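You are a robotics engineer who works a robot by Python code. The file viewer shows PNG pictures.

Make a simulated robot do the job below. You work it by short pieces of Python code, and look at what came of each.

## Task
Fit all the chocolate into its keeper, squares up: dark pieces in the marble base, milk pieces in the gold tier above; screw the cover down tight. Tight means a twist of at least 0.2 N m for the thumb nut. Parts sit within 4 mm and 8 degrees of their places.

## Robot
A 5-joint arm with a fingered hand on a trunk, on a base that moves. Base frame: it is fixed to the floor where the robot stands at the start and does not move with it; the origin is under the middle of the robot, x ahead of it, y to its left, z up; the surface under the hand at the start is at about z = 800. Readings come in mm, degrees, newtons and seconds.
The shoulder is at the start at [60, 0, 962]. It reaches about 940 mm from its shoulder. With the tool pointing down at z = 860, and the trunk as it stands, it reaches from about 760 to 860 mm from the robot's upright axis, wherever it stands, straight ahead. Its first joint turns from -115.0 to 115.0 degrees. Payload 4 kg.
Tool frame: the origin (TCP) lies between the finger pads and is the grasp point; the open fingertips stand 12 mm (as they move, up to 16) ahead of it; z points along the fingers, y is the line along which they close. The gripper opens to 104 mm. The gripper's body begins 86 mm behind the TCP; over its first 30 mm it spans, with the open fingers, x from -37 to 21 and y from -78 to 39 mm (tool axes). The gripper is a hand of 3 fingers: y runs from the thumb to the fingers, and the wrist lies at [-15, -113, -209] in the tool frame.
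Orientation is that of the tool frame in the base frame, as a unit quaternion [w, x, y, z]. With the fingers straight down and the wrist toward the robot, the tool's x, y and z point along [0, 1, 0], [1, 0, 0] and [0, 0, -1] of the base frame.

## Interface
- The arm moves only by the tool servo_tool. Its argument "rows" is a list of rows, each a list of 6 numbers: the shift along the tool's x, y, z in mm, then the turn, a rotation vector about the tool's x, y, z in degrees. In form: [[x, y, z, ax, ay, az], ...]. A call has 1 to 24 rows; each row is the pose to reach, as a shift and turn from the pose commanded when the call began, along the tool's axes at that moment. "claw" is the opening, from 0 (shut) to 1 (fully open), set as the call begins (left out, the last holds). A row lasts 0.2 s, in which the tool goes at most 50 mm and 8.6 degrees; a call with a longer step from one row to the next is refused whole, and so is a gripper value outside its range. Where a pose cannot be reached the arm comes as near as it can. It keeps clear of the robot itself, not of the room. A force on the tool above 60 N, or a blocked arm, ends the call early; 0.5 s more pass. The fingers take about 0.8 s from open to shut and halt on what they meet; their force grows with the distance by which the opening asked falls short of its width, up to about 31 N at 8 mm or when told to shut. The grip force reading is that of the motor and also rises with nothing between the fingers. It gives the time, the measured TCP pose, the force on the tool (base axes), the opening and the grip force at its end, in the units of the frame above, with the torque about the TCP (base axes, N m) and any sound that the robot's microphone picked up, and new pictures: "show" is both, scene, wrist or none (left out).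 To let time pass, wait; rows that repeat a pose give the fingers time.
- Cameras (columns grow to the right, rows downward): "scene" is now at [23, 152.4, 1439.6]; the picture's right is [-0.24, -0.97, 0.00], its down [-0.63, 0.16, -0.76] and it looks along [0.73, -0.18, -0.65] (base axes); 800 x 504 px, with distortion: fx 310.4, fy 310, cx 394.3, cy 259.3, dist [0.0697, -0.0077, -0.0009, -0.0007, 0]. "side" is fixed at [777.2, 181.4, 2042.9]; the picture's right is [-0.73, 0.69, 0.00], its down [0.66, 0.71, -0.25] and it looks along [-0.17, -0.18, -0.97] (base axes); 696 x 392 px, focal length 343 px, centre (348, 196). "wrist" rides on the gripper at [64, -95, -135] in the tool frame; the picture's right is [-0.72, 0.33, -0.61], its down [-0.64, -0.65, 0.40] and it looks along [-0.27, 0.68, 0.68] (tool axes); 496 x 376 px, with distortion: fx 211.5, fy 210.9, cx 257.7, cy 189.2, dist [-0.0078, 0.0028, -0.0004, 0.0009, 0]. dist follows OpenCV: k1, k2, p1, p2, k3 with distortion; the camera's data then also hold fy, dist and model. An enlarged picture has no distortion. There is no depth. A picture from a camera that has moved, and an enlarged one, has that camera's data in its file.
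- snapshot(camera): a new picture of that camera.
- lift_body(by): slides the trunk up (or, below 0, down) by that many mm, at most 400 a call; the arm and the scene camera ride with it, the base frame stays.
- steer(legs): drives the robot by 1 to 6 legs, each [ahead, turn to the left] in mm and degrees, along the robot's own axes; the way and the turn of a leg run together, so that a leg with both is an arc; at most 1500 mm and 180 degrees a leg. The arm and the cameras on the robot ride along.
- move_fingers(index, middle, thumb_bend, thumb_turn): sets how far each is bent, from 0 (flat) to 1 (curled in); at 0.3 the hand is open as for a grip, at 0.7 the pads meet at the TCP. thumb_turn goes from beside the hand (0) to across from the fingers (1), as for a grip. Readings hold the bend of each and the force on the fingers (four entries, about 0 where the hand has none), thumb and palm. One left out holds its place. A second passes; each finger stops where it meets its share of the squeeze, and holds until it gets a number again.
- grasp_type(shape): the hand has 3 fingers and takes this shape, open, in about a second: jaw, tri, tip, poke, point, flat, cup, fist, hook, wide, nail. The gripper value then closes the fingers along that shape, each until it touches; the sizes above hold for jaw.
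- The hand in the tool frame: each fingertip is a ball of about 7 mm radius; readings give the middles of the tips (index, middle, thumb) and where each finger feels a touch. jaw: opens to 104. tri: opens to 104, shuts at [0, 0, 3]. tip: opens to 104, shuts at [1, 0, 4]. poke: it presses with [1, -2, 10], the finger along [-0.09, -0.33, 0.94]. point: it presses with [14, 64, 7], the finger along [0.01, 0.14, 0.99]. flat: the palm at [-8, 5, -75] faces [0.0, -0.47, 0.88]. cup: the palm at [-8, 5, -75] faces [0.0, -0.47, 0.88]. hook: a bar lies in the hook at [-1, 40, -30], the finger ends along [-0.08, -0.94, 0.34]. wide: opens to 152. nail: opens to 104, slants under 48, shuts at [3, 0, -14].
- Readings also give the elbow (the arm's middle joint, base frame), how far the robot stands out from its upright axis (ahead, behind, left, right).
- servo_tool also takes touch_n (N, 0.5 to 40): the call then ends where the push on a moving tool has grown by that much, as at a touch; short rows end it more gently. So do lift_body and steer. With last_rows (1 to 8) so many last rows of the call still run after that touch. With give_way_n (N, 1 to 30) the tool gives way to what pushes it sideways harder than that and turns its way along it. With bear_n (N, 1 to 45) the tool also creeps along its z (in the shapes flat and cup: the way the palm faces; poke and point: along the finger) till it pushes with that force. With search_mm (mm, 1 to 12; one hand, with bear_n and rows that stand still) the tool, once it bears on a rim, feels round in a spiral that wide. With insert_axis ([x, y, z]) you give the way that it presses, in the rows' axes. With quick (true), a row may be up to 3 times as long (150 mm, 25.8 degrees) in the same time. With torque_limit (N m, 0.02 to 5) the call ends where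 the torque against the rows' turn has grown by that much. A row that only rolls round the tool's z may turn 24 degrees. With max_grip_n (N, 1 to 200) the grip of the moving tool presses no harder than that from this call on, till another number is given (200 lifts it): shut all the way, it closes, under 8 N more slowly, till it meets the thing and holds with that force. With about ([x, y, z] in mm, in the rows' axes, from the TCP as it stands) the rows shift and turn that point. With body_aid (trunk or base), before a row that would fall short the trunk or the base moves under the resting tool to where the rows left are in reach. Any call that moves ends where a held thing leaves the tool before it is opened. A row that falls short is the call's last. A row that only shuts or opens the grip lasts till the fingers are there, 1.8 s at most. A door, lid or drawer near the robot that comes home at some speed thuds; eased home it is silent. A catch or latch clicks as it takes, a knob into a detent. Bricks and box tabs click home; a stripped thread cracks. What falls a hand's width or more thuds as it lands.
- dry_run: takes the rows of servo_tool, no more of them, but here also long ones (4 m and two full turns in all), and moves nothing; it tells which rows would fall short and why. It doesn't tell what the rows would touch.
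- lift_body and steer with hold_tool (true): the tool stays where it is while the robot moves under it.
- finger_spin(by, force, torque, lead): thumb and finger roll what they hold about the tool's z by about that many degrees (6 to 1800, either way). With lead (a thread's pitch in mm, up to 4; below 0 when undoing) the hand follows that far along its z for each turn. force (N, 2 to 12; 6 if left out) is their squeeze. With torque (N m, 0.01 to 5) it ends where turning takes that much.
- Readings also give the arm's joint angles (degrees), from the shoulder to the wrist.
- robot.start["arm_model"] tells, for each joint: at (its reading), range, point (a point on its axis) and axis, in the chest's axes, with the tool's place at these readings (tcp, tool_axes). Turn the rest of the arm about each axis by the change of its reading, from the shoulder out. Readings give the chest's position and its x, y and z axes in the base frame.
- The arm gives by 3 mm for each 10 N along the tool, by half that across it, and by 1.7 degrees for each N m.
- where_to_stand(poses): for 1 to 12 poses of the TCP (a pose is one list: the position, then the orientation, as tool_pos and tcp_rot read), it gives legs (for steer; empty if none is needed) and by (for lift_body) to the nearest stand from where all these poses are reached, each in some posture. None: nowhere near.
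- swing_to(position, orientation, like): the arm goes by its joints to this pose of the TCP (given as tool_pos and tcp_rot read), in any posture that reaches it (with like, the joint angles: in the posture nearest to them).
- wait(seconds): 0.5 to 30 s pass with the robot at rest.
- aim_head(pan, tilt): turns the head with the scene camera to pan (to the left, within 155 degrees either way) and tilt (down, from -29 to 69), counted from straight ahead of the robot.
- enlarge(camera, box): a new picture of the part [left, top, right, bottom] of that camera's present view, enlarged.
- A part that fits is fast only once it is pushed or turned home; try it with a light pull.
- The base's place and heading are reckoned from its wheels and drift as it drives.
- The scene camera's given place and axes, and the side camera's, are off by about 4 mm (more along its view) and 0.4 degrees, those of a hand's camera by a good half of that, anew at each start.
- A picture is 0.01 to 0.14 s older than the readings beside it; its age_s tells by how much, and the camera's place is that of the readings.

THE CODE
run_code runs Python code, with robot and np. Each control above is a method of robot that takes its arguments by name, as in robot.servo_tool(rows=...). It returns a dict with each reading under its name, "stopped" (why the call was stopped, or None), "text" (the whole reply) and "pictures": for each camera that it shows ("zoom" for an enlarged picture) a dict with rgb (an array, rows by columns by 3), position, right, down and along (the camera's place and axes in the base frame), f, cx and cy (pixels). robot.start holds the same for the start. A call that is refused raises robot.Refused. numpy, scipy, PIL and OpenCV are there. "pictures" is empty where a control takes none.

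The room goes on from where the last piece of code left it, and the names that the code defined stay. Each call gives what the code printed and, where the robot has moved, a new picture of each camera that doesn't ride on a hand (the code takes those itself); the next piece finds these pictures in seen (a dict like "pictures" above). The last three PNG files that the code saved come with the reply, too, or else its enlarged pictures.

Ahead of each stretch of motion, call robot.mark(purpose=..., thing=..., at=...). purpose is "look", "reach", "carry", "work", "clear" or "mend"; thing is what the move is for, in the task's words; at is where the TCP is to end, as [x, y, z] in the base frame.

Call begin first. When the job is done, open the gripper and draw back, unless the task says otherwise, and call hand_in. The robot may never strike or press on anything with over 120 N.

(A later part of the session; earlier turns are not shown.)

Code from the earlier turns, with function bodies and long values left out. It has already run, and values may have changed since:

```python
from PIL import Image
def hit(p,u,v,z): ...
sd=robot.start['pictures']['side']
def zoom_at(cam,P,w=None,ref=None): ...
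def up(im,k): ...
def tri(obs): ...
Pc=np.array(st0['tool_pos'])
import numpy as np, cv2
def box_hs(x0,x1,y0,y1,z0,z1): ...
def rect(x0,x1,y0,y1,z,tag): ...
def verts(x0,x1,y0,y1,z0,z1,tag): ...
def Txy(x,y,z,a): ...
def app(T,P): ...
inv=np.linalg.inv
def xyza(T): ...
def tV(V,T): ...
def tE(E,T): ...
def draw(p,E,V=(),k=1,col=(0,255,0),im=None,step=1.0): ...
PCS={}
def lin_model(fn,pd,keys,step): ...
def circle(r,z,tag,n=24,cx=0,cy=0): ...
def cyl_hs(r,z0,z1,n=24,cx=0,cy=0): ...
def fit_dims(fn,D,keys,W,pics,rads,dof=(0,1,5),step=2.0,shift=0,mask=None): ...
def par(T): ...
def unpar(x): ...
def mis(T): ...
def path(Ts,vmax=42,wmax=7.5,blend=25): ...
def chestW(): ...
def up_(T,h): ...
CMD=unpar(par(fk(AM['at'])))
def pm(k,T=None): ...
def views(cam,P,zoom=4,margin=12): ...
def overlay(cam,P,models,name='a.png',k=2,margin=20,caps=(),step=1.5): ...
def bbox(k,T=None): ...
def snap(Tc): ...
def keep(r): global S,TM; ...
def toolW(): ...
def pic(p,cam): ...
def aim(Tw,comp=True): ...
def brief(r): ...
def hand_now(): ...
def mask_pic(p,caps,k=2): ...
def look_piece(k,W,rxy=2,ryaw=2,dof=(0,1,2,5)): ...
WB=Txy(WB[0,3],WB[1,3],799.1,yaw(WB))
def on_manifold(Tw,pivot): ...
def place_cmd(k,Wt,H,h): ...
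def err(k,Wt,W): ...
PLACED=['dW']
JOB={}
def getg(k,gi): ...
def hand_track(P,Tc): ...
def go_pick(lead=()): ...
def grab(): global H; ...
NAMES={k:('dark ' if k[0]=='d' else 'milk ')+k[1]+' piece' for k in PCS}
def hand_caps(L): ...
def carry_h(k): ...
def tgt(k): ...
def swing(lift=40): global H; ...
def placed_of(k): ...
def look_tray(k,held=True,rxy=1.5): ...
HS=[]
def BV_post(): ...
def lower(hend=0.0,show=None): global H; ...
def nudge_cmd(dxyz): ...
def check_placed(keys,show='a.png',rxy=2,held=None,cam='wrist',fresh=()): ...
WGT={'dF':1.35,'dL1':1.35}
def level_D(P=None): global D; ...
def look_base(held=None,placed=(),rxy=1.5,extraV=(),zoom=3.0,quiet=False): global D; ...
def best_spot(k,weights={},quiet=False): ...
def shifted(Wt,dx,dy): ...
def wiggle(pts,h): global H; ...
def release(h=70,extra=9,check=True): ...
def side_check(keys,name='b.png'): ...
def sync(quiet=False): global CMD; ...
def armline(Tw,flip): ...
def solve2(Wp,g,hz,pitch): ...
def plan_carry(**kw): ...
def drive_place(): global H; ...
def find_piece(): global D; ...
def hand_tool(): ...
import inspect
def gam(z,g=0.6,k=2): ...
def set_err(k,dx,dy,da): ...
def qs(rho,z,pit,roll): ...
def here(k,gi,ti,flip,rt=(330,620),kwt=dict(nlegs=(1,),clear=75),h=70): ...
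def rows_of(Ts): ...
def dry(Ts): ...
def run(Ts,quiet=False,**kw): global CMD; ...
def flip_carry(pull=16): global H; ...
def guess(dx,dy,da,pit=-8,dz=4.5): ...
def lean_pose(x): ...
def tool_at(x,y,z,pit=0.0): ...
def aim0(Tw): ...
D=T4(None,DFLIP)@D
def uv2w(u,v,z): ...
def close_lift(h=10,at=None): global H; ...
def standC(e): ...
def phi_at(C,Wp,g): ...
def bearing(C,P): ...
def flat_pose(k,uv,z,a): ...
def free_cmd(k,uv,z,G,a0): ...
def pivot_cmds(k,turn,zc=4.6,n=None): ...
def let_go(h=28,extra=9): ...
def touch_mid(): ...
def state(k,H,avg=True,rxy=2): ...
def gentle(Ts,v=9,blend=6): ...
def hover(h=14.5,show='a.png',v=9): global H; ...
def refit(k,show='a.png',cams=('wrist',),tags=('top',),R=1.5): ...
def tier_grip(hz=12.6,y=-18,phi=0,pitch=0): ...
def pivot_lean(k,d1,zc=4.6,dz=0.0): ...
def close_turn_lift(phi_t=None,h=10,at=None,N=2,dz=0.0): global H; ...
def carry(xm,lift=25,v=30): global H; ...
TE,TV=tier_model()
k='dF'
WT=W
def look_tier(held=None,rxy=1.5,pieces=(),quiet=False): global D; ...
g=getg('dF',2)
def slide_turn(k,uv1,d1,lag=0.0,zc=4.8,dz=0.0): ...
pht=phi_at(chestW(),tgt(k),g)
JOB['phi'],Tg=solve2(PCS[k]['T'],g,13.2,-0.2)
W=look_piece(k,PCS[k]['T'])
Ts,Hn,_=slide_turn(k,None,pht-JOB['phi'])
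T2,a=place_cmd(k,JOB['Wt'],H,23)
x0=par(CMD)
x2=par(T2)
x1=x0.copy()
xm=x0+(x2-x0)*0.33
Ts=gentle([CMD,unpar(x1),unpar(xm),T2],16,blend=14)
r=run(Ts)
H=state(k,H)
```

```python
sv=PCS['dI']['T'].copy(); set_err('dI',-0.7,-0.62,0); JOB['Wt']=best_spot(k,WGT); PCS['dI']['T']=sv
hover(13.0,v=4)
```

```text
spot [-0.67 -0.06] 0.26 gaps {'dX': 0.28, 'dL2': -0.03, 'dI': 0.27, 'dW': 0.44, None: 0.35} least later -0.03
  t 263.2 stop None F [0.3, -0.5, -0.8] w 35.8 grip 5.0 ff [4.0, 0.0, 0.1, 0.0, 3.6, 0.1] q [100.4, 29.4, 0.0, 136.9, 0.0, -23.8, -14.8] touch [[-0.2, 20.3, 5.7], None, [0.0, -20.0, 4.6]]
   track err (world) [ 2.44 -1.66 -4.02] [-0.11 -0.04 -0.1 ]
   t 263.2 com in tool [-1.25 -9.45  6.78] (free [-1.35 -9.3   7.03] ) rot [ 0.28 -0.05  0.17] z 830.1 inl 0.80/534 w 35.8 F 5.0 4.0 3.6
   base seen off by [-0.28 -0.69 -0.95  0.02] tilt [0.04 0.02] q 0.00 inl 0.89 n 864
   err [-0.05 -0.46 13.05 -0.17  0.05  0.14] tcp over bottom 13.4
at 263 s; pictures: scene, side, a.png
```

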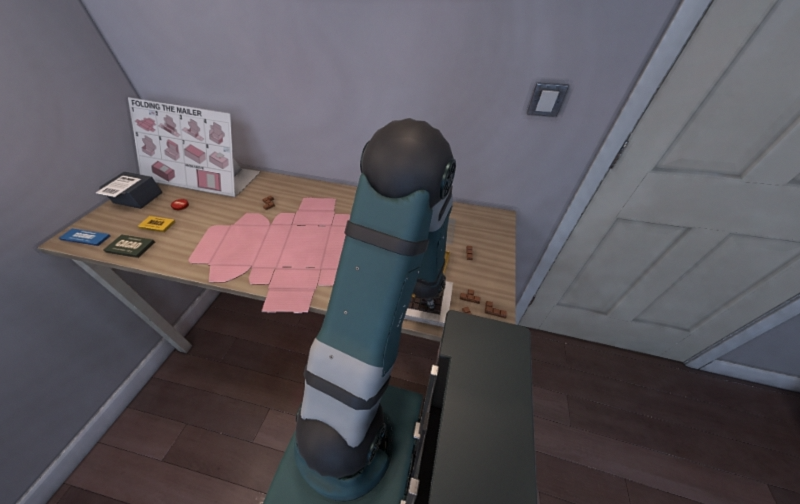

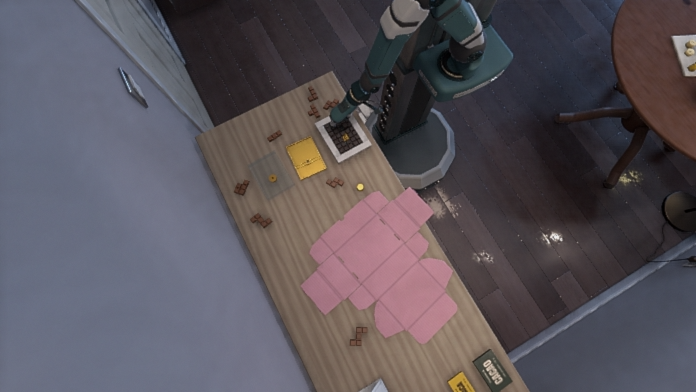

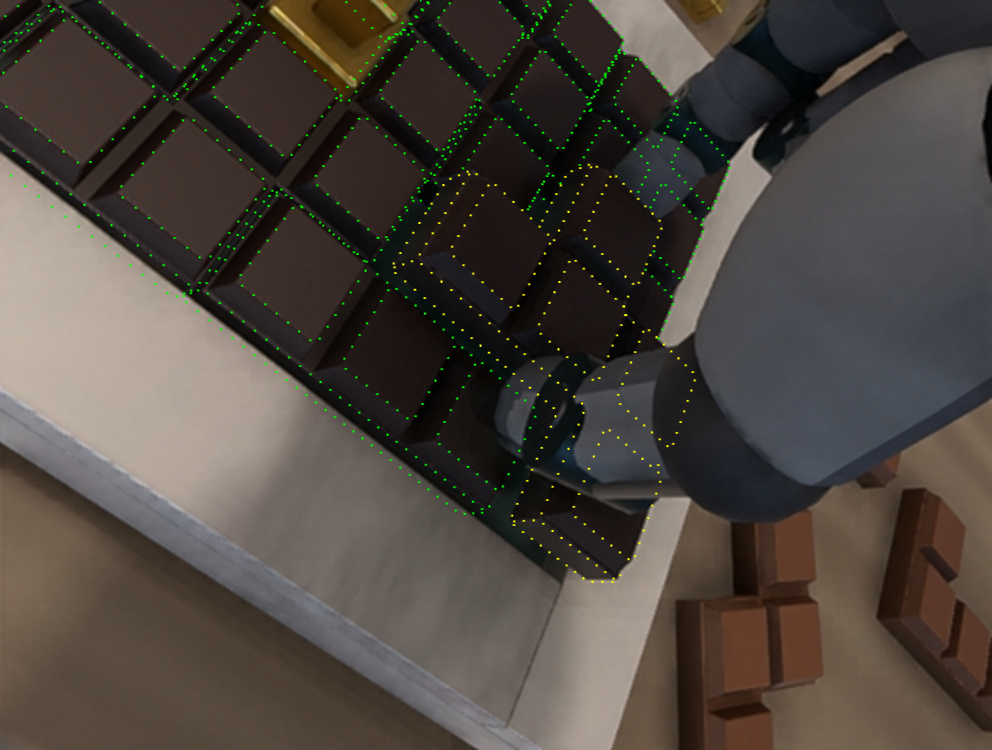

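```python
r=run([nudge_cmd([0.27,0.5,-0.7]),nudge_cmd([0.27,0.5,-1.7]),nudge_cmd([0.27,0.5,-2.2])]); H=state(k,H); look_tray(k); print(err(k,tgt(k),toolW()@H))
```

```text
t 263.9 stop None F [-0.4, 0.7, 2.4] w 35.8 grip 4.6 ff [6.8, 0.0, 0.1, 0.1, 4.5, 0.0] q [100.3, 29.6, 0.0, 136.9, 0.0, -24.2, -14.7] touch [[1.3, 20.9, 6.9], None, [1.4, -21.3, 5.8]]
   track err (world) [ 2.93 -1.   -1.14] [-0.19 -0.12 -0.07]
   t 263.9 com in tool [-1.32 -9.52  6.92] (free [-1.35 -9.46  7.02] ) rot [0.41 0.05 0.13] z 831.6 inl 0.84/535 w 35.8 F 4.6 6.8 4.5
   base seen off by [ 0.37  0.16  1.59 -0.04] tilt [-0.04  0.06] q 0.00 inl 0.79 n 973
[-0.5   0.45 11.98 -0.1  -0.29  0.49]
at 264 s; pictures: scene, side, 1727_zoom.png, 1728_zoom.png, 1729_zoom.png
```

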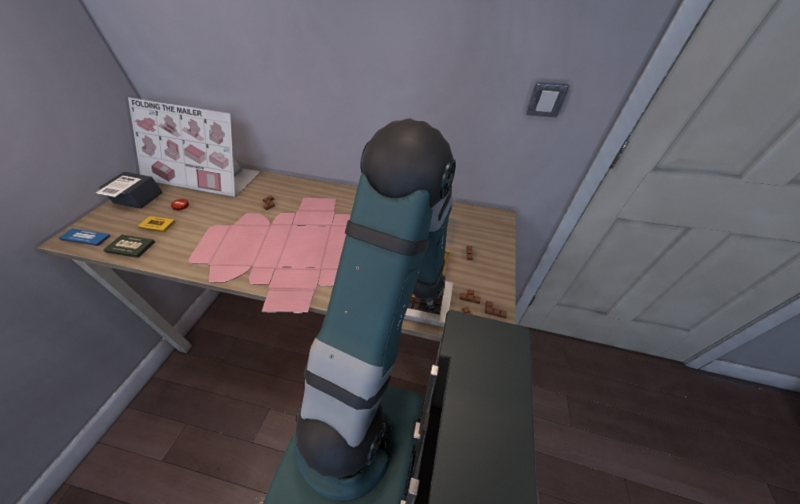

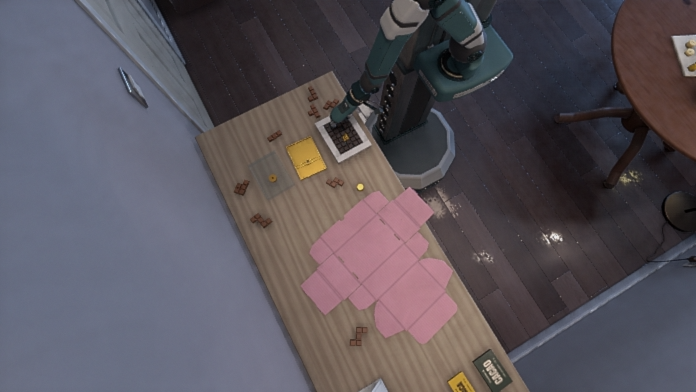

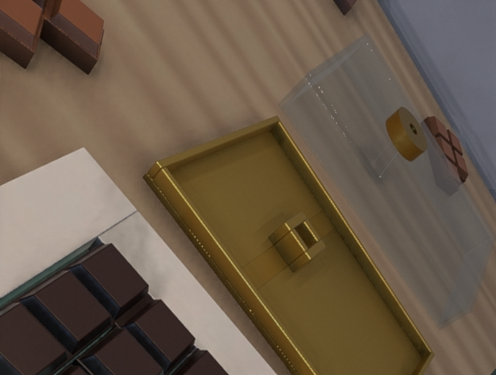

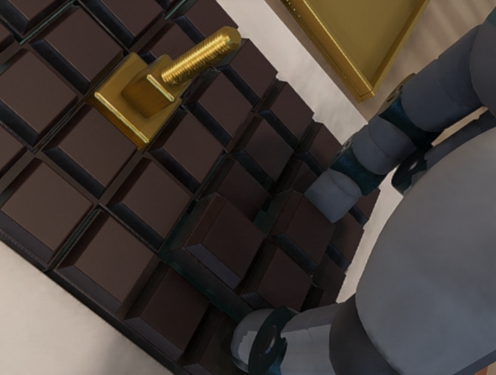

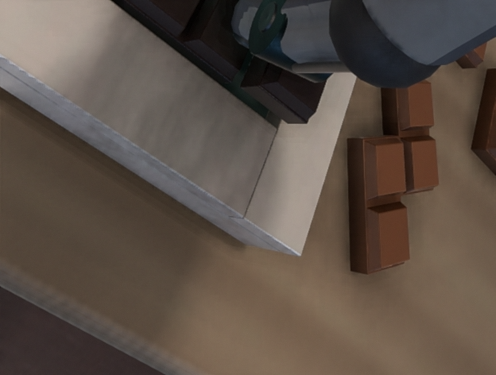

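```python
robot.mark(purpose='clear',thing=NAMES[k],at=[float(a) for a in up_(toolW(),12)[:3,3]])
r=run([nudge_cmd([0,-0.45,-0.2])],quiet=True); H=state(k,H); look_tray(k); print(err(k,tgt(k),toolW()@H))
r=run([CMD,CMD,snap(up_(CMD,2)),snap(up_(CMD,7)),snap(up_(CMD,12))],claw=45/103.5)
PCS[k]['T']=tgt(k); look_base(None,PLACED+['dF'])
for dz in (0,3.5,7):
    W=look_piece(k,up_(tgt(k),dz),rxy=1.5,dof=(0,1,2,3,4,5)); print(dz,err(k,tgt(k),W))
z=zoom_at('wrist',app(inv(D)@WB,[-20,-55,28]),130); Image.fromarray(gam(z,0.5,2.5)).save('a.png')
z=zoom_at('scene',app(inv(D)@WB,[0,-40,28]),100); Image.fromarray(gam(z,0.55,1.5)).save('b.png')
```

```text
t 264.2 com in tool [-1.36 -9.52  6.93] (free [-1.4  -9.45  7.04] ) rot [0.22 0.02 0.09] z 829.9 inl 0.83/535 w 35.8 F 5.1 6.8 4.6
   base seen off by [-0.   -0.02  0.01 -0.  ] tilt [-0.05  0.05] q 0.00 inl 0.84 n 904
[-0.49  0.41 11.89 -0.07 -0.45  0.56]
  t 266.5 stop None F [-0.7, -0.2, 0.2] w 45.1 grip 0.1 ff [0.0, 0.0, 0.0, 0.0, 0.0, 0.0] q [100.4, 27.5, 0.0, 137.1, 0.0, -22.2, -14.8] touch None
   track err (world) [ 2.3  -2.96 -2.31] [-0.08 -0.15 -0.05]
   base seen off by [-0.48 -1.52 -0.21 -0.  ] tilt [-0.05  0.06] q 0.00 inl 0.83 n 859
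   dF moved [-0.   -0.2   0.15] rot [0.47 0.57 0.23] q 1.47 inl 0.58 n 394
0 [ 0.09 -0.14  0.15  0.57 -0.47  0.23]
   dF moved [-0.26  0.21 -2.72] rot [ 0.1   0.03 -0.06] q 1.27 inl 0.56 n 395
3.5 [-0.29  0.15  0.78  0.03 -0.1  -0.06]
   dF moved [-0.17  1.39 -0.15] rot [-0.41 -0.15 -2.3 ] q 1.19 inl 0.38 n 389
7 [-0.52  1.3   6.85 -0.15  0.41 -2.3 ]
at 267 s; pictures: scene, side, a.png, b.png
```

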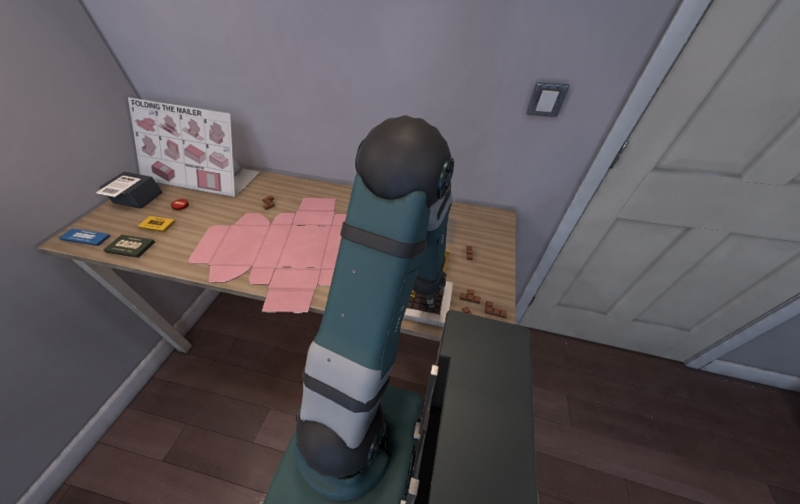

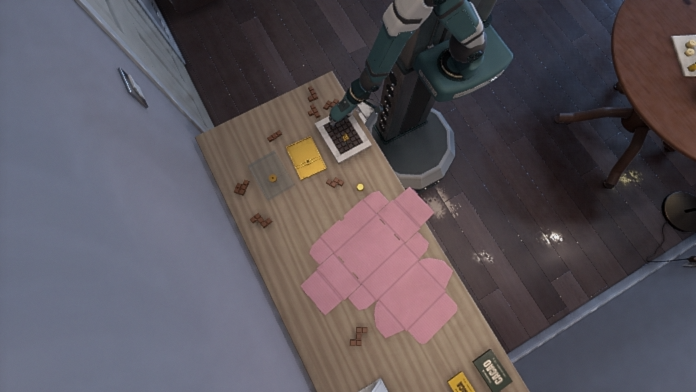

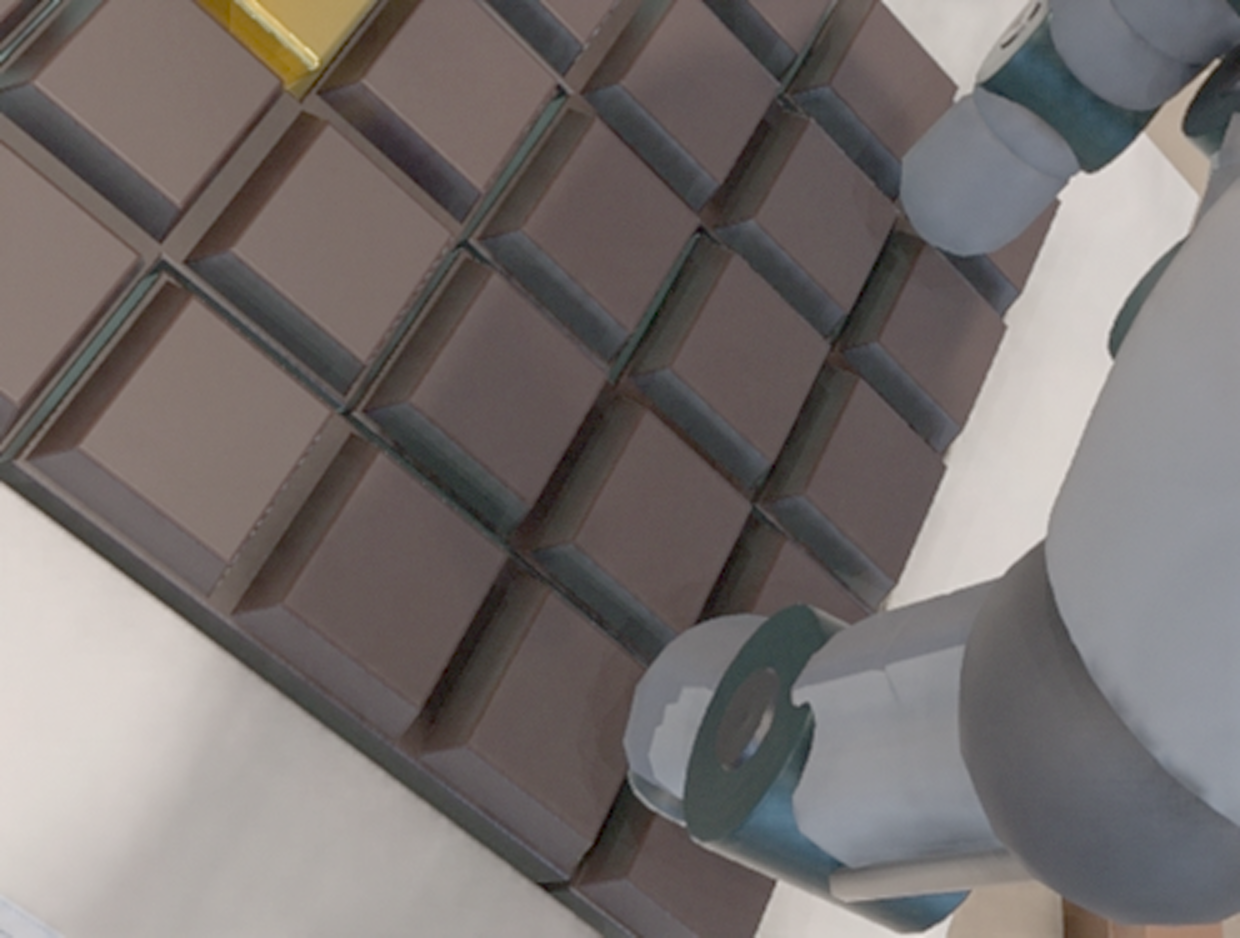

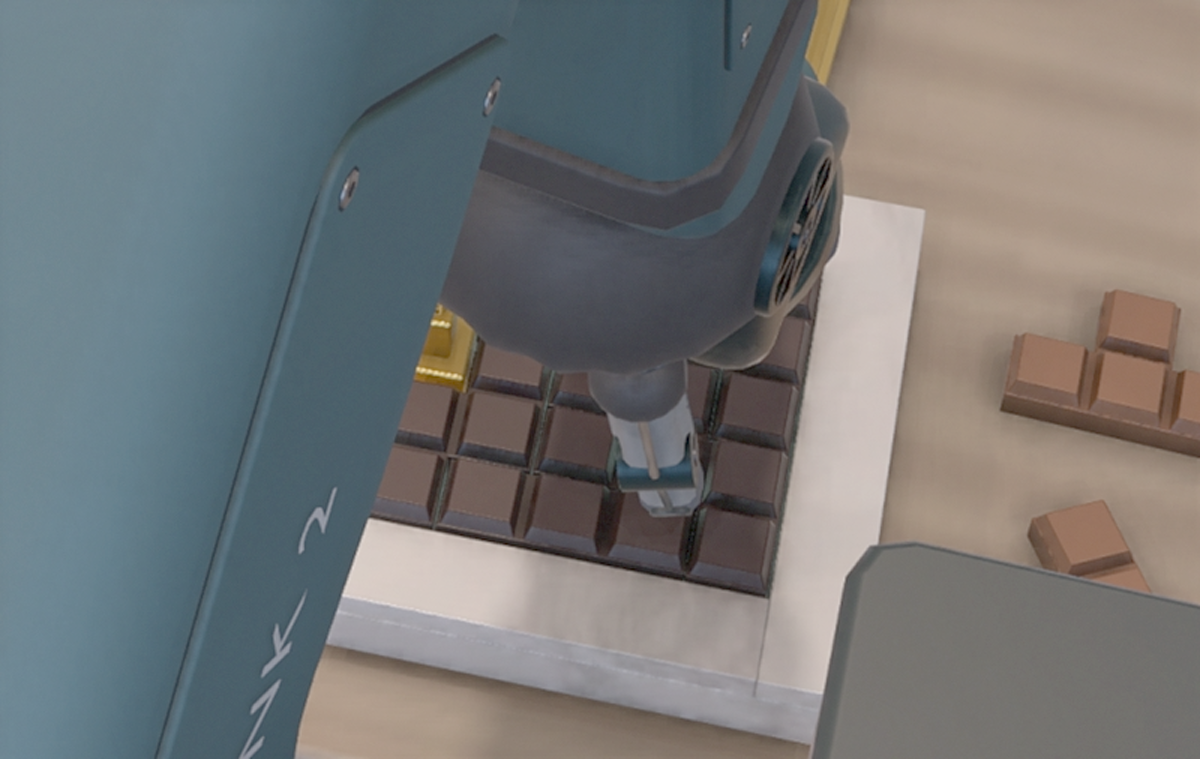

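```python
PLACED.append('dF'); NAMES['tier']='gold tier'
Tt=WT@tier_grip(); robot.mark(purpose='reach',thing='gold tier',at=[float(a) for a in Tt[:3,3]])
Tpre=snap(aim(up_(Tt,70))); print(mis(aim(Tt)),par(Tpre))
x=par(CMD); x[2]+=18; x[0]+=12
r=run(path([CMD,unpar(x),Tpre],vmax=36),claw=0.9,max_grip_n=12); assert not r['stopped']
r=keep(robot.grasp_type(shape='wide')); brief(r); print(S['fingertips'],S['bend']); sync()
look_tier(rxy=5); side_check(PLACED,'b.png')
w=robot.snapshot(camera='wrist')['pictures']['wrist']; Image.fromarray(gam(w,0.8,2.5)).save('a.png')
```

```text
0.12859712582063457 [ 605.41  -91.5  -227.12  143.12   -0.03]
  t 268.6 stop None F [-0.3, -0.1, -0.7] w 96.0 grip 0.0 ff [0.0, 0.0, 0.1, 0.0, 0.0, 0.0] q [92.9, 39.4, 0.0, 102.8, 0.0, 1.0, 0.1] touch None
   track err (world) [ 2.43 -0.03 -2.21] [0.09 0.2  0.16]
  t 269.5 stop None F [0.2, 0.3, -0.2] w 149.1 grip 0.1 ff [0.0, 0.0, 0.0, 0.0, 0.0, 0.0] q [92.9, 39.5, 0.0, 102.8, 0.0, 0.8, 0.1] touch None
[[6.1, 81.5, -12.9], [-11.4, 76.8, -10.2], [-1.5, -83.4, -14.1]] [0.15, 0.2, 0.0, 1.0]
   sync [ 0.43 -0.1   2.85 -0.16  0.   -0.  ] rms 0.29 mis -0.02 track [ 0.35  2.83 -0.48  0.17  0.19  0.14] tips [  5.9  82.  -13.1 -11.   77.8 -10.   -1.  -83.  -13.9]
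   tier seen off by [ 0.62  2.51 -1.72  0.03] q 1.54 inl 0.50 n 1096
   side dW [-0.02 -0.18  0.29] was [ 0.11 -0.4   0.46] inl 0.68 n 264
   side dS1 [ 0.52 -0.95 -0.51] was [ 0.4  -1.2  -0.74] inl 0.87 n 76
   side dX [ 0.15 -0.3  -0.55] was [ 0.1  -0.57 -0.79] inl 0.69 n 99
   side dL2 hidden
   side dS2 [-0.66 -0.62  0.1 ] was [-0.65 -0.61 -0.13] inl 0.69 n 192
   side dL1 [ 0.2  -1.17 -0.45] was [ 0.16 -1.13 -0.5 ] inl 0.65 n 185
   side dI [ 0.34 -0.33  0.02] was [ 0.65 -0.62 -0.22] inl 0.60 n 128
   side dF [-0.03  0.03 -0.37] was [ 0.  0. -0.] inl 0.74 n 84
at 270 s; pictures: scene, side, b.png, a.png
```

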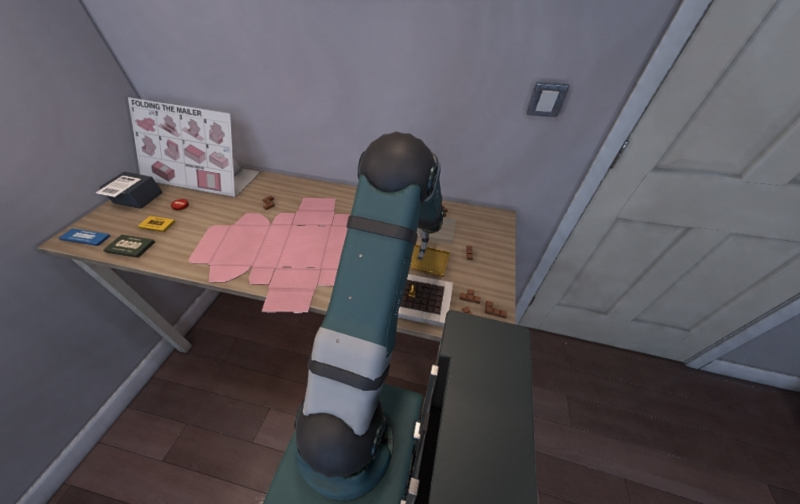

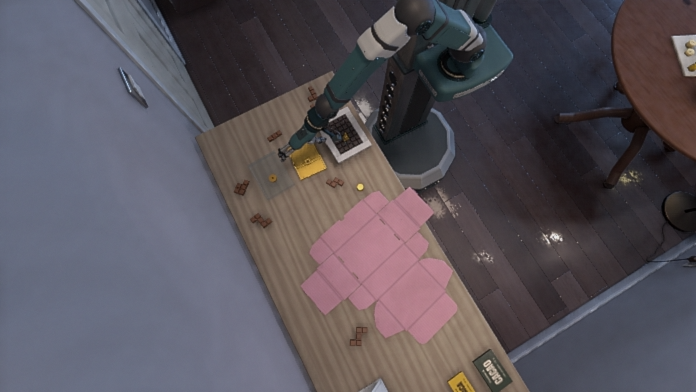

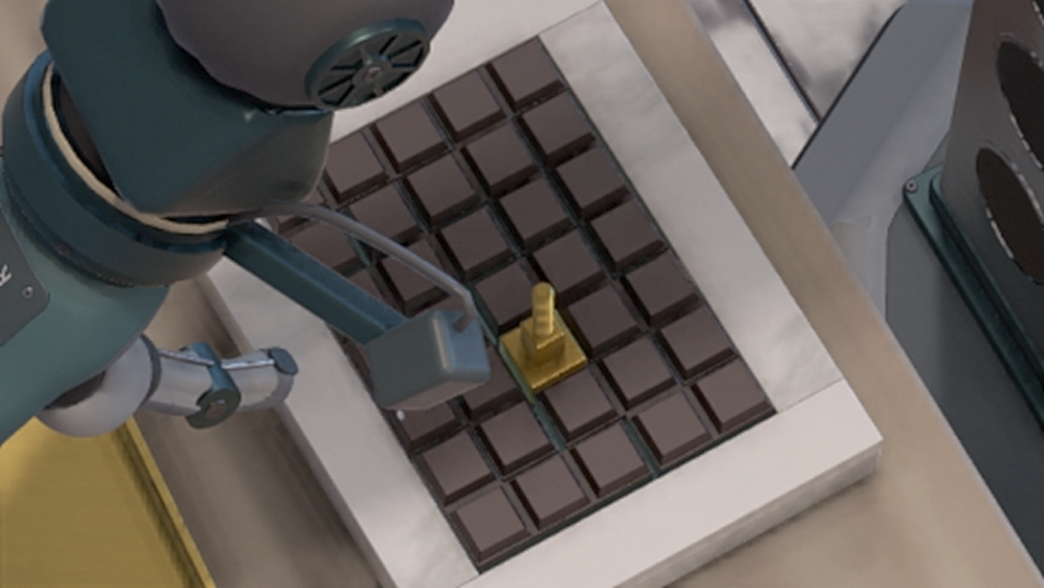

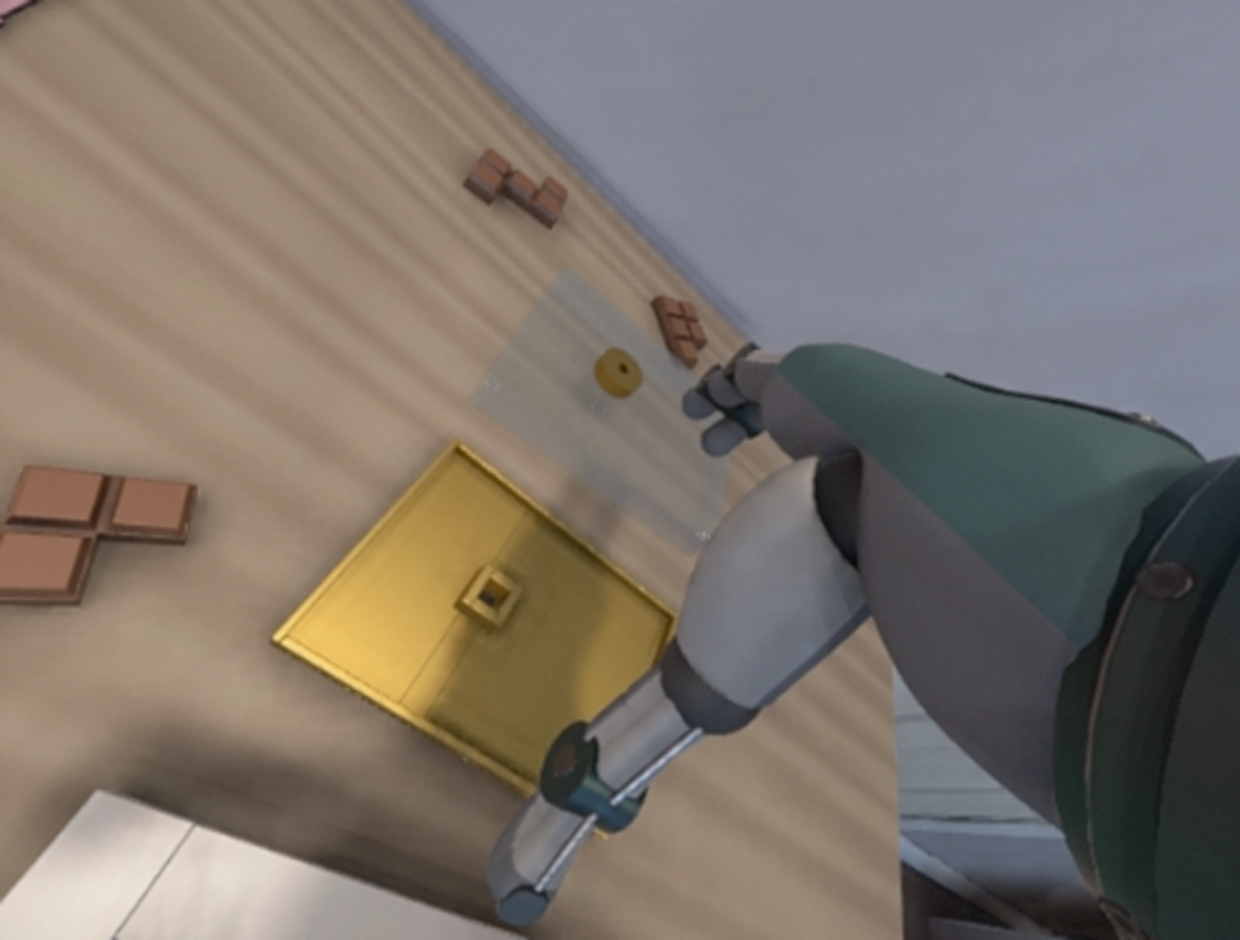

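```python
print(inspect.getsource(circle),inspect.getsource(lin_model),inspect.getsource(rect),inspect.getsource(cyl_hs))
Pc=np.array([718,-300,815.])
def stretch(rgb,k=2):
    a=rgb.astype(float); lo,hi=np.percentile(a,(1,99)); return up(np.clip((a-lo)/(hi-lo)*255,0,255).astype(np.uint8),k)
z=zoom_at('side',Pc,80,sd); Image.fromarray(stretch(z['rgb'],1.6)).save('a.png')
z=zoom_at('wrist',app(inv(D),Pc),165); Image.fromarray(stretch(z['rgb'],2.4)).save('b.png')
```

```text
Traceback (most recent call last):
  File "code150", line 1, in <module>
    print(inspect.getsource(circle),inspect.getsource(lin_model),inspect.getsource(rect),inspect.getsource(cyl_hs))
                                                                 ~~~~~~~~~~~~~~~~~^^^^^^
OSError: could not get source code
at 270 s; pictures: none, as the robot has not moved
```

```python
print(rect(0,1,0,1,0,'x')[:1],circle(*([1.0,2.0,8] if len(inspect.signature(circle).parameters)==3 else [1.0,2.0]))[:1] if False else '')
Pc=np.array([718,-300,815.])
def stretch(rgb,k=2):
    a=rgb.astype(float); lo,hi=np.percentile(a,(1,99)); return up(np.clip((a-lo)/(hi-lo)*255,0,255).astype(np.uint8),k)
z=zoom_at('side',Pc,80,sd); Image.fromarray(stretch(z['rgb'],1.6)).save('a.png')
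z=zoom_at('wrist',app(inv(D),Pc),165); Image.fromarray(stretch(z['rgb'],2.4)).save('b.png')
```

```text
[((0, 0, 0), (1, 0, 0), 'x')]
at 270 s; pictures: a.png, b.png
```

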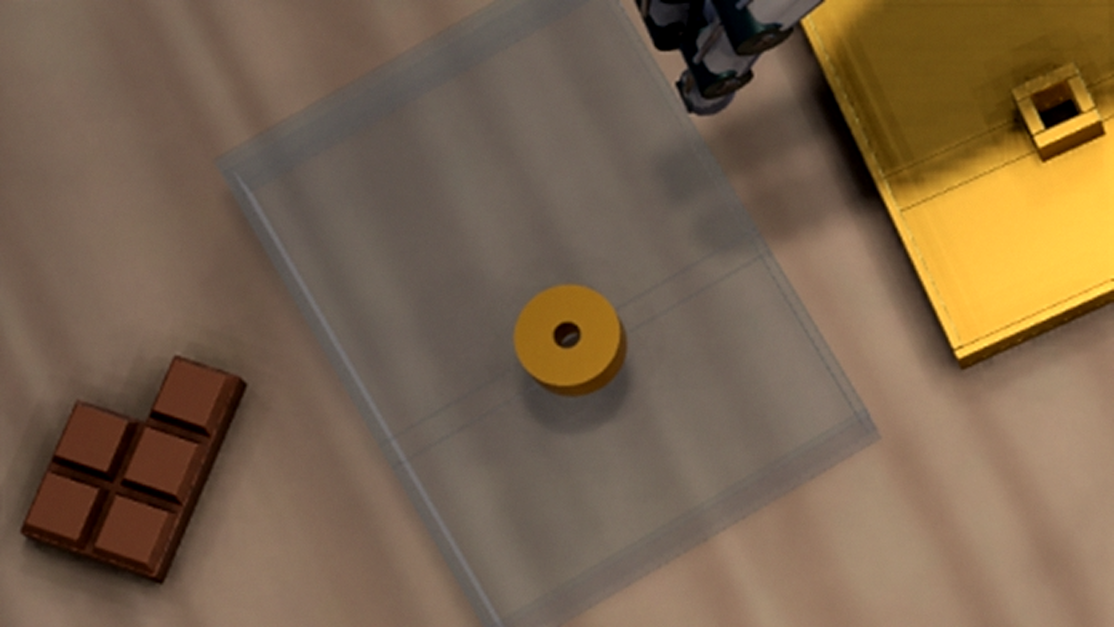

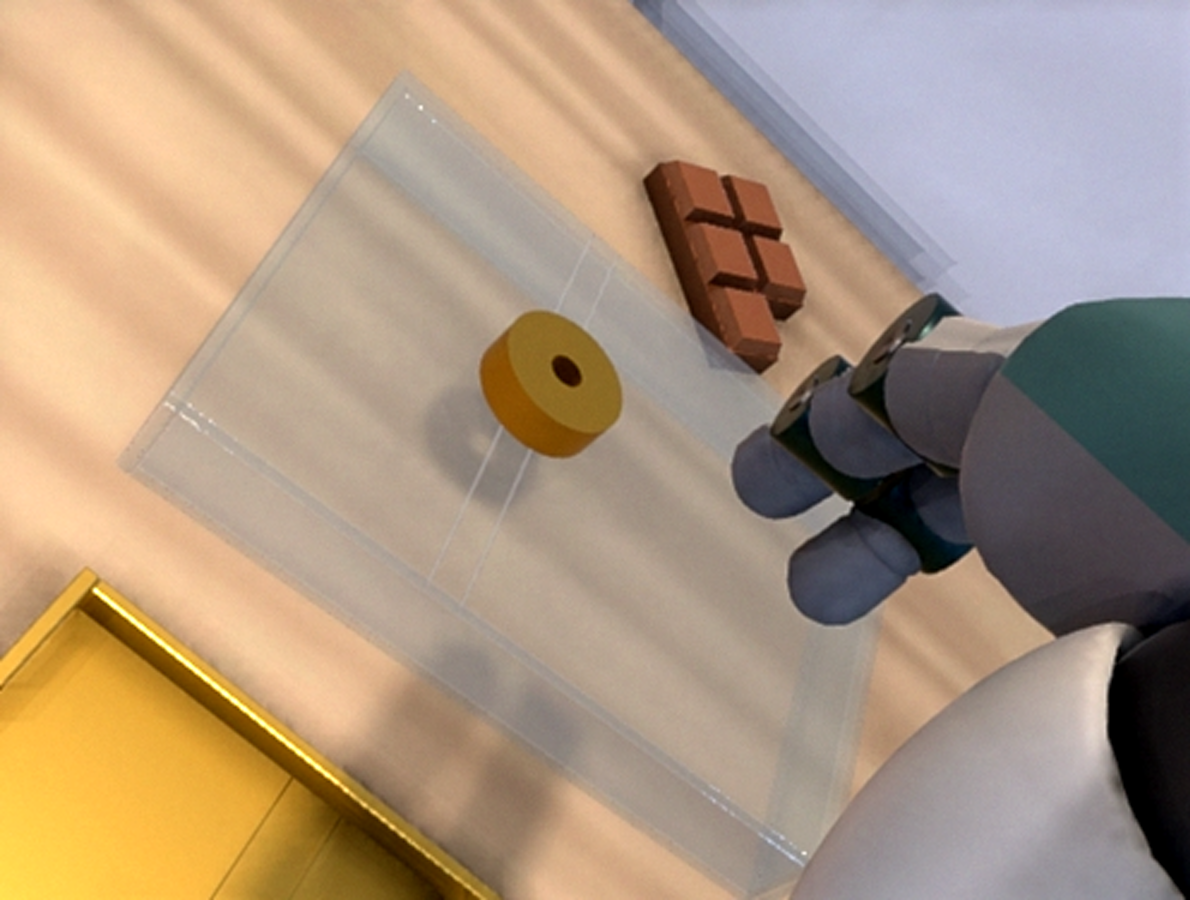

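```python
zs=pic(zoom_at('side',Pc,80,sd),'side'); zw=pic(zoom_at('wrist',app(inv(D),Pc),165),'wrist')
K,e=tri([(zs,567/1.6,334/1.6),(zw,566/2.4,371/2.4)]); print('knob top',K,e)
c1=hit(zw,119/2.4,462/2.4,800.7); c1s=hit(zs,880/1.6,436/1.6,800.7); c2=hit(zw,745/2.4,897/2.4,800.7); print(c1,c1s,c2)
WC=Txy(K[0],K[1],800.7,np.degrees(np.arctan2(*(c1-c2)[1::-1]))-90); print(xyza(WC),app(inv(WC),c1),app(inv(WC),c2))
CD=dict(ox=56.0,oy=76.0,zt=21.0,kr=15.0,kz=float(K[2]-800.7),hr=3.7,cy=-20.0,cx=0.0)
def cover_model(d=None):
    d=d or CD; ox,oy,zt,kr,kz,hr,c,cx=[d[k] for k in('ox','oy','zt','kr','kz','hr','cy','cx')]
    E=rect(cx-ox,cx+ox,c-oy,c+oy,0,'bot')+rect(cx-ox,cx+ox,c-oy,c+oy,zt,'top')+verts(cx-ox,cx+ox,c-oy,c+oy,0,zt,'v')+circle(kr,kz,'kt',32)+circle(kr,zt,'kb',32)+circle(hr,kz,'h',12)
    return E,[cyl_hs(kr-0.15,zt,kz,32),box_hs(cx-ox,cx+ox,c-oy,c+oy,0,zt)]
im1=draw(zw,tE(cover_model()[0],WC),tV(cover_model()[1],WC),2,(0,255,0),stretch(zw['rgb'],2),2); Image.fromarray(im1).save('a.png')
im1=draw(zs,tE(cover_model()[0],WC),tV(cover_model()[1],WC),2,(0,255,0),stretch(zs['rgb'],2),2); Image.fromarray(im1).save('b.png')
```

```text
knob top [ 716.91 -281.1   834.36] [0.4 0.4]
[ 672.72 -214.26  800.7 ] [ 672.05 -213.39  800.7 ] [ 643.26 -362.78  800.7 ]
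[ 716.91 -281.1   800.7   -11.22] [-56.35  56.96   0.  ] [-56.35 -94.46   0.  ]
at 270 s; pictures: a.png, b.png
```

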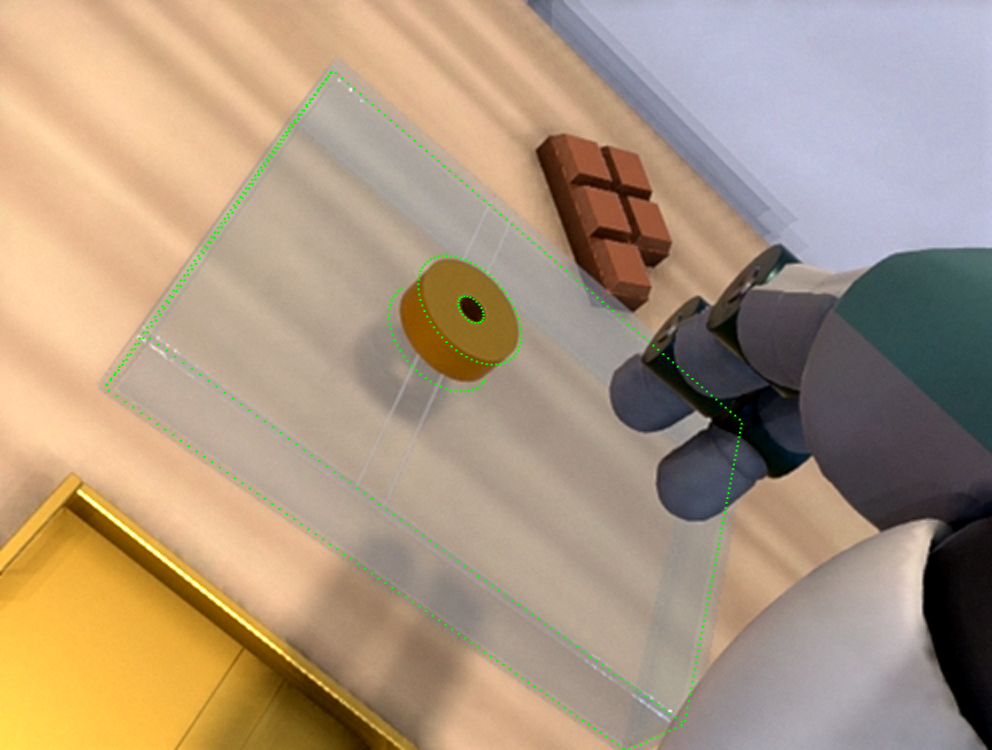

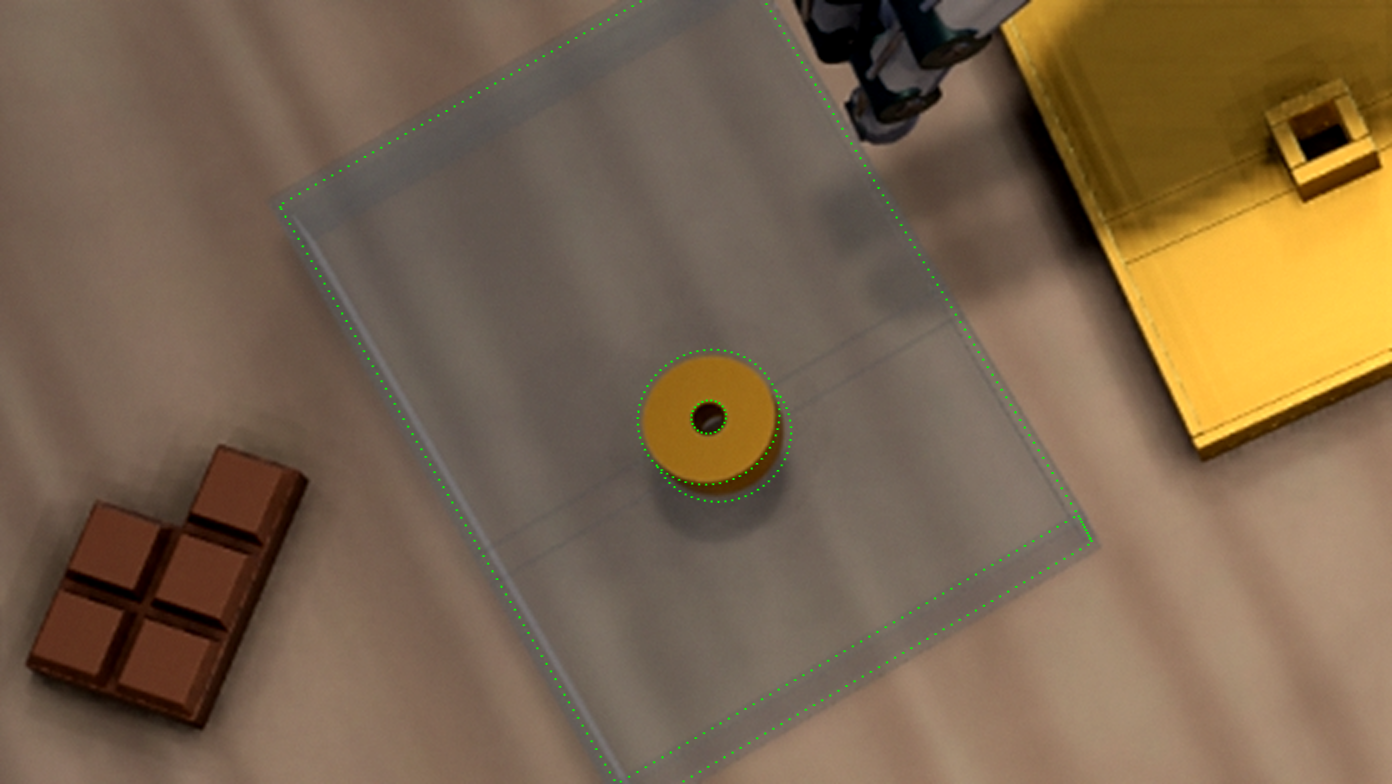

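```python
CD.update(ox=57.0,oy=77.0,zt=23.5,kr=14.0,hr=3.5)
CB=np.array([[x,y,z] for x in(-58,58) for y in(-98,58) for z in(0,25)],float)
p0,pw=views('wrist',app(WC,CB),4); p0,pss=views('side',app(WC,CB),6)
WC=fit_dims(cover_model,CD,['ox','oy','zt','kr','kz','hr'],WC,pw+pss,(4,3,2,1.5))
im1=draw(zw,tE(cover_model()[0],WC),tV(cover_model()[1],WC),3,(0,255,0),stretch(zw['rgb'],3),2); Image.fromarray(im1).save('a.png')
print(app(inv(WT)@WC,[[-57,y,0] for y in(-97,-40,0,57)]), app(inv(WT)@WB,[[73.1,y,0] for y in(-60,0,60)]))
```

```text
{'ox': 57.83, 'oy': 77.85, 'zt': 23.77, 'kr': 13.9, 'kz': 33.74, 'hr': 3.47, 'cy': -20.0, 'cx': 0.0} [ 717.05 -281.25  800.7   -11.46] 0.17
[[ 98.15 -92.09  -0.01]
 [ 92.02 -35.42  -0.01]
 [ 87.72   4.35  -0.01]
 [ 81.6   61.02  -0.01]] [[ -90.95  -74.32   -1.61]
 [ -95.72  -14.52   -1.61]
 [-100.5    45.29   -1.61]]
at 270 s; pictures: a.png
```

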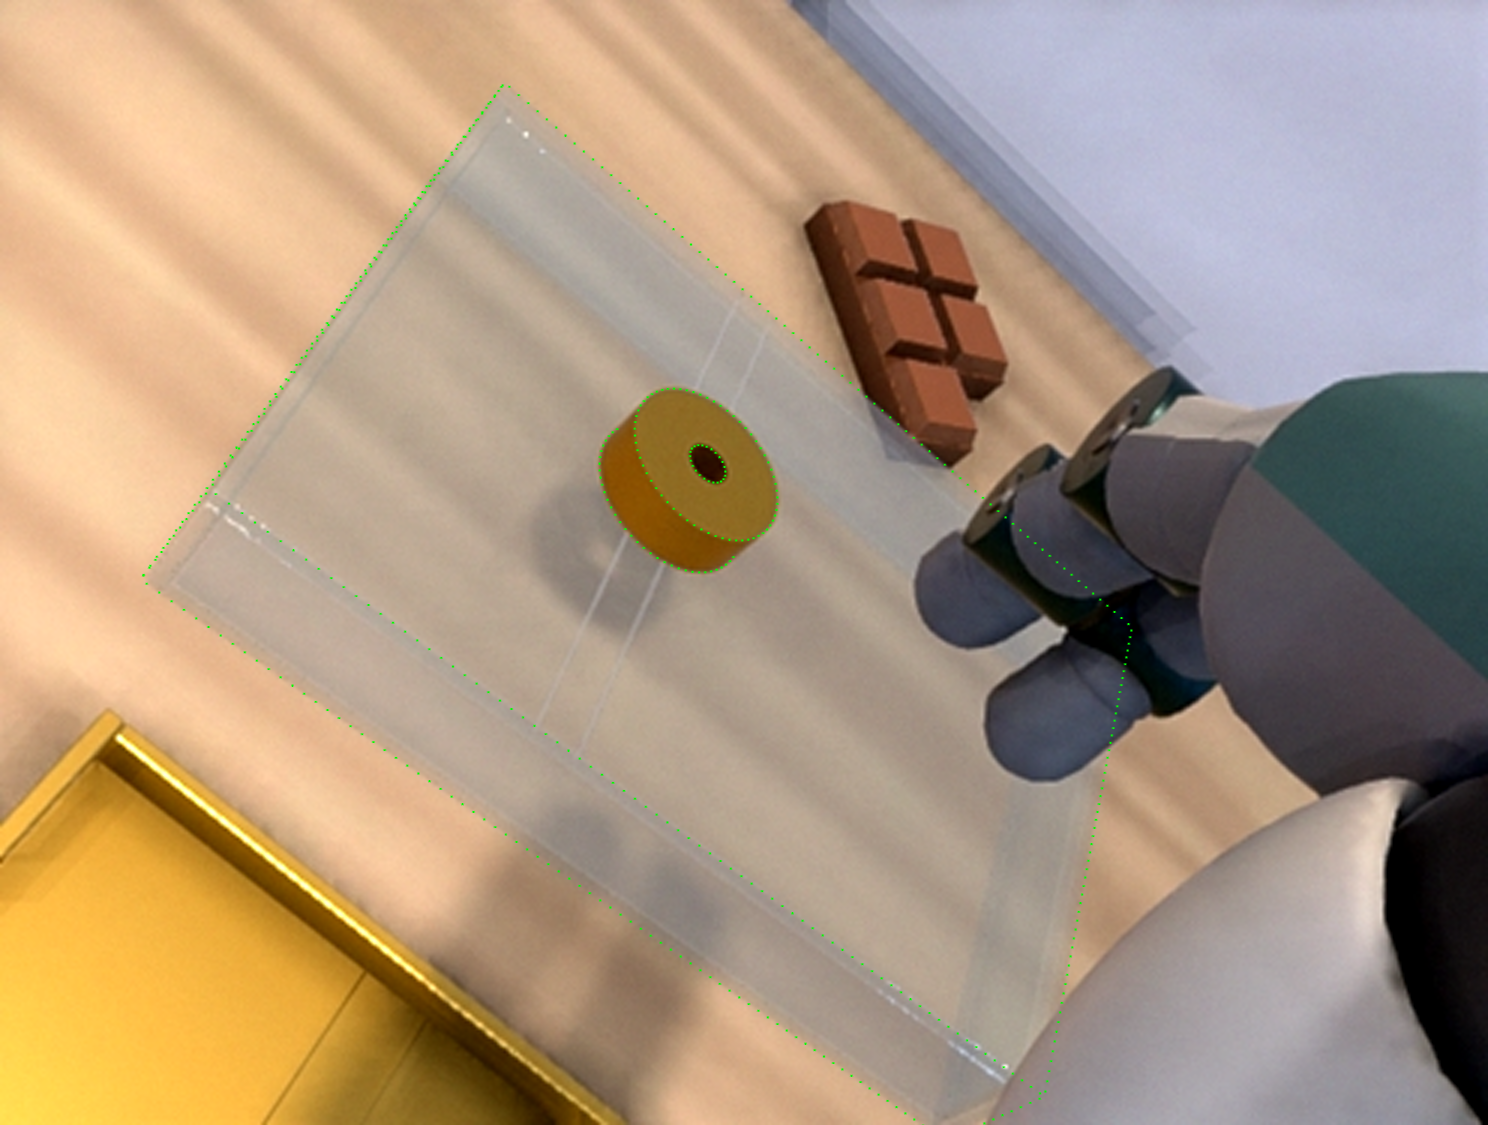

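```python
Tt=WT@tier_grip(); Tt,a=on_manifold(Tt,Tt[:3,3]); print(a)
r=run(gentle([CMD,snap(aim(up_(Tt,14)))],16),claw=0.775); sync(); 
def hand_tool_wide():
    f=np.array(S['fingertips']); out=[((-8,25,-85),(-12,-50,-150),30),((-12,-50,-150),(-15,-113,-209),45)]
    for i in (0,1):
        p=f[i]; kn=np.array([p[0],0.55*p[1]+27,-42]); out+=[(p,kn,9.5),(kn,(p[0],30,-75),12)]
    t=f[2]; kn=np.array([-1,0.6*t[1]-17,-41]); out+=[(t,kn,10.5),(kn,(-2,-28,-80),14),((-1,0.4*t[1]-20,-58),(-2,-28,-80),18)]
    return out
hand_tool_tip=hand_tool
def hand_tool(): return hand_tool_tip() if S['shape'] in('tip','nail') else hand_tool_wide()
look_tier(); Tk=inv(WT)@toolW(); print(Tk.round(3)); print(S['fingertips'],app(Tk,np.array(S['fingertips'])))
p=pic(robot.snapshot(camera='wrist')['pictures']['wrist'],'wrist'); Image.fromarray(draw(p,tE(TE,WT),tV(TV,WT),3,im=mask_pic(p,hand_now(),3),step=2)).save('a.png')
```

```text
-0.01914256919681844
  t 271.0 stop None F [0.2, -0.2, 0.7] w 121.3 grip 11.9 ff [0.0, 0.0, 0.1, 0.1, 0.1, 0.1] q [92.9, 46.9, 0.0, 101.5, 0.0, -5.5, -0.3] touch None
   track err (world) [ 2.31 -1.7   0.56] [ 0.17 -0.    0.02]
   sync [ 0.02  0.02 -0.05 -0.01  0.    0.01] rms 0.27 mis -0.00 track [-0.95  2.69 -0.5   0.18 -0.    0.01] tips [  6.1  64.   -1.  -11.1  65.   -0.1  -0.2 -67.   -2.8]
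   tier seen off by [-0.41  1.    0.72  0.09] q 0.00 inl 0.46 n 1013
[[ -0.     1.     0.     0.54]
 [  1.     0.    -0.   -20.1 ]
 [ -0.     0.    -1.    25.95]
 [  0.     0.     0.     1.  ]]
[[6.2, 63.4, -1.1], [-10.4, 65.1, 0.6], [0.1, -67.6, -2.6]] [[ 63.94 -13.86  27.07]
 [ 65.65 -30.47  25.43]
 [-67.06 -20.02  28.5 ]]
at 271 s; pictures: scene, side, a.png
```

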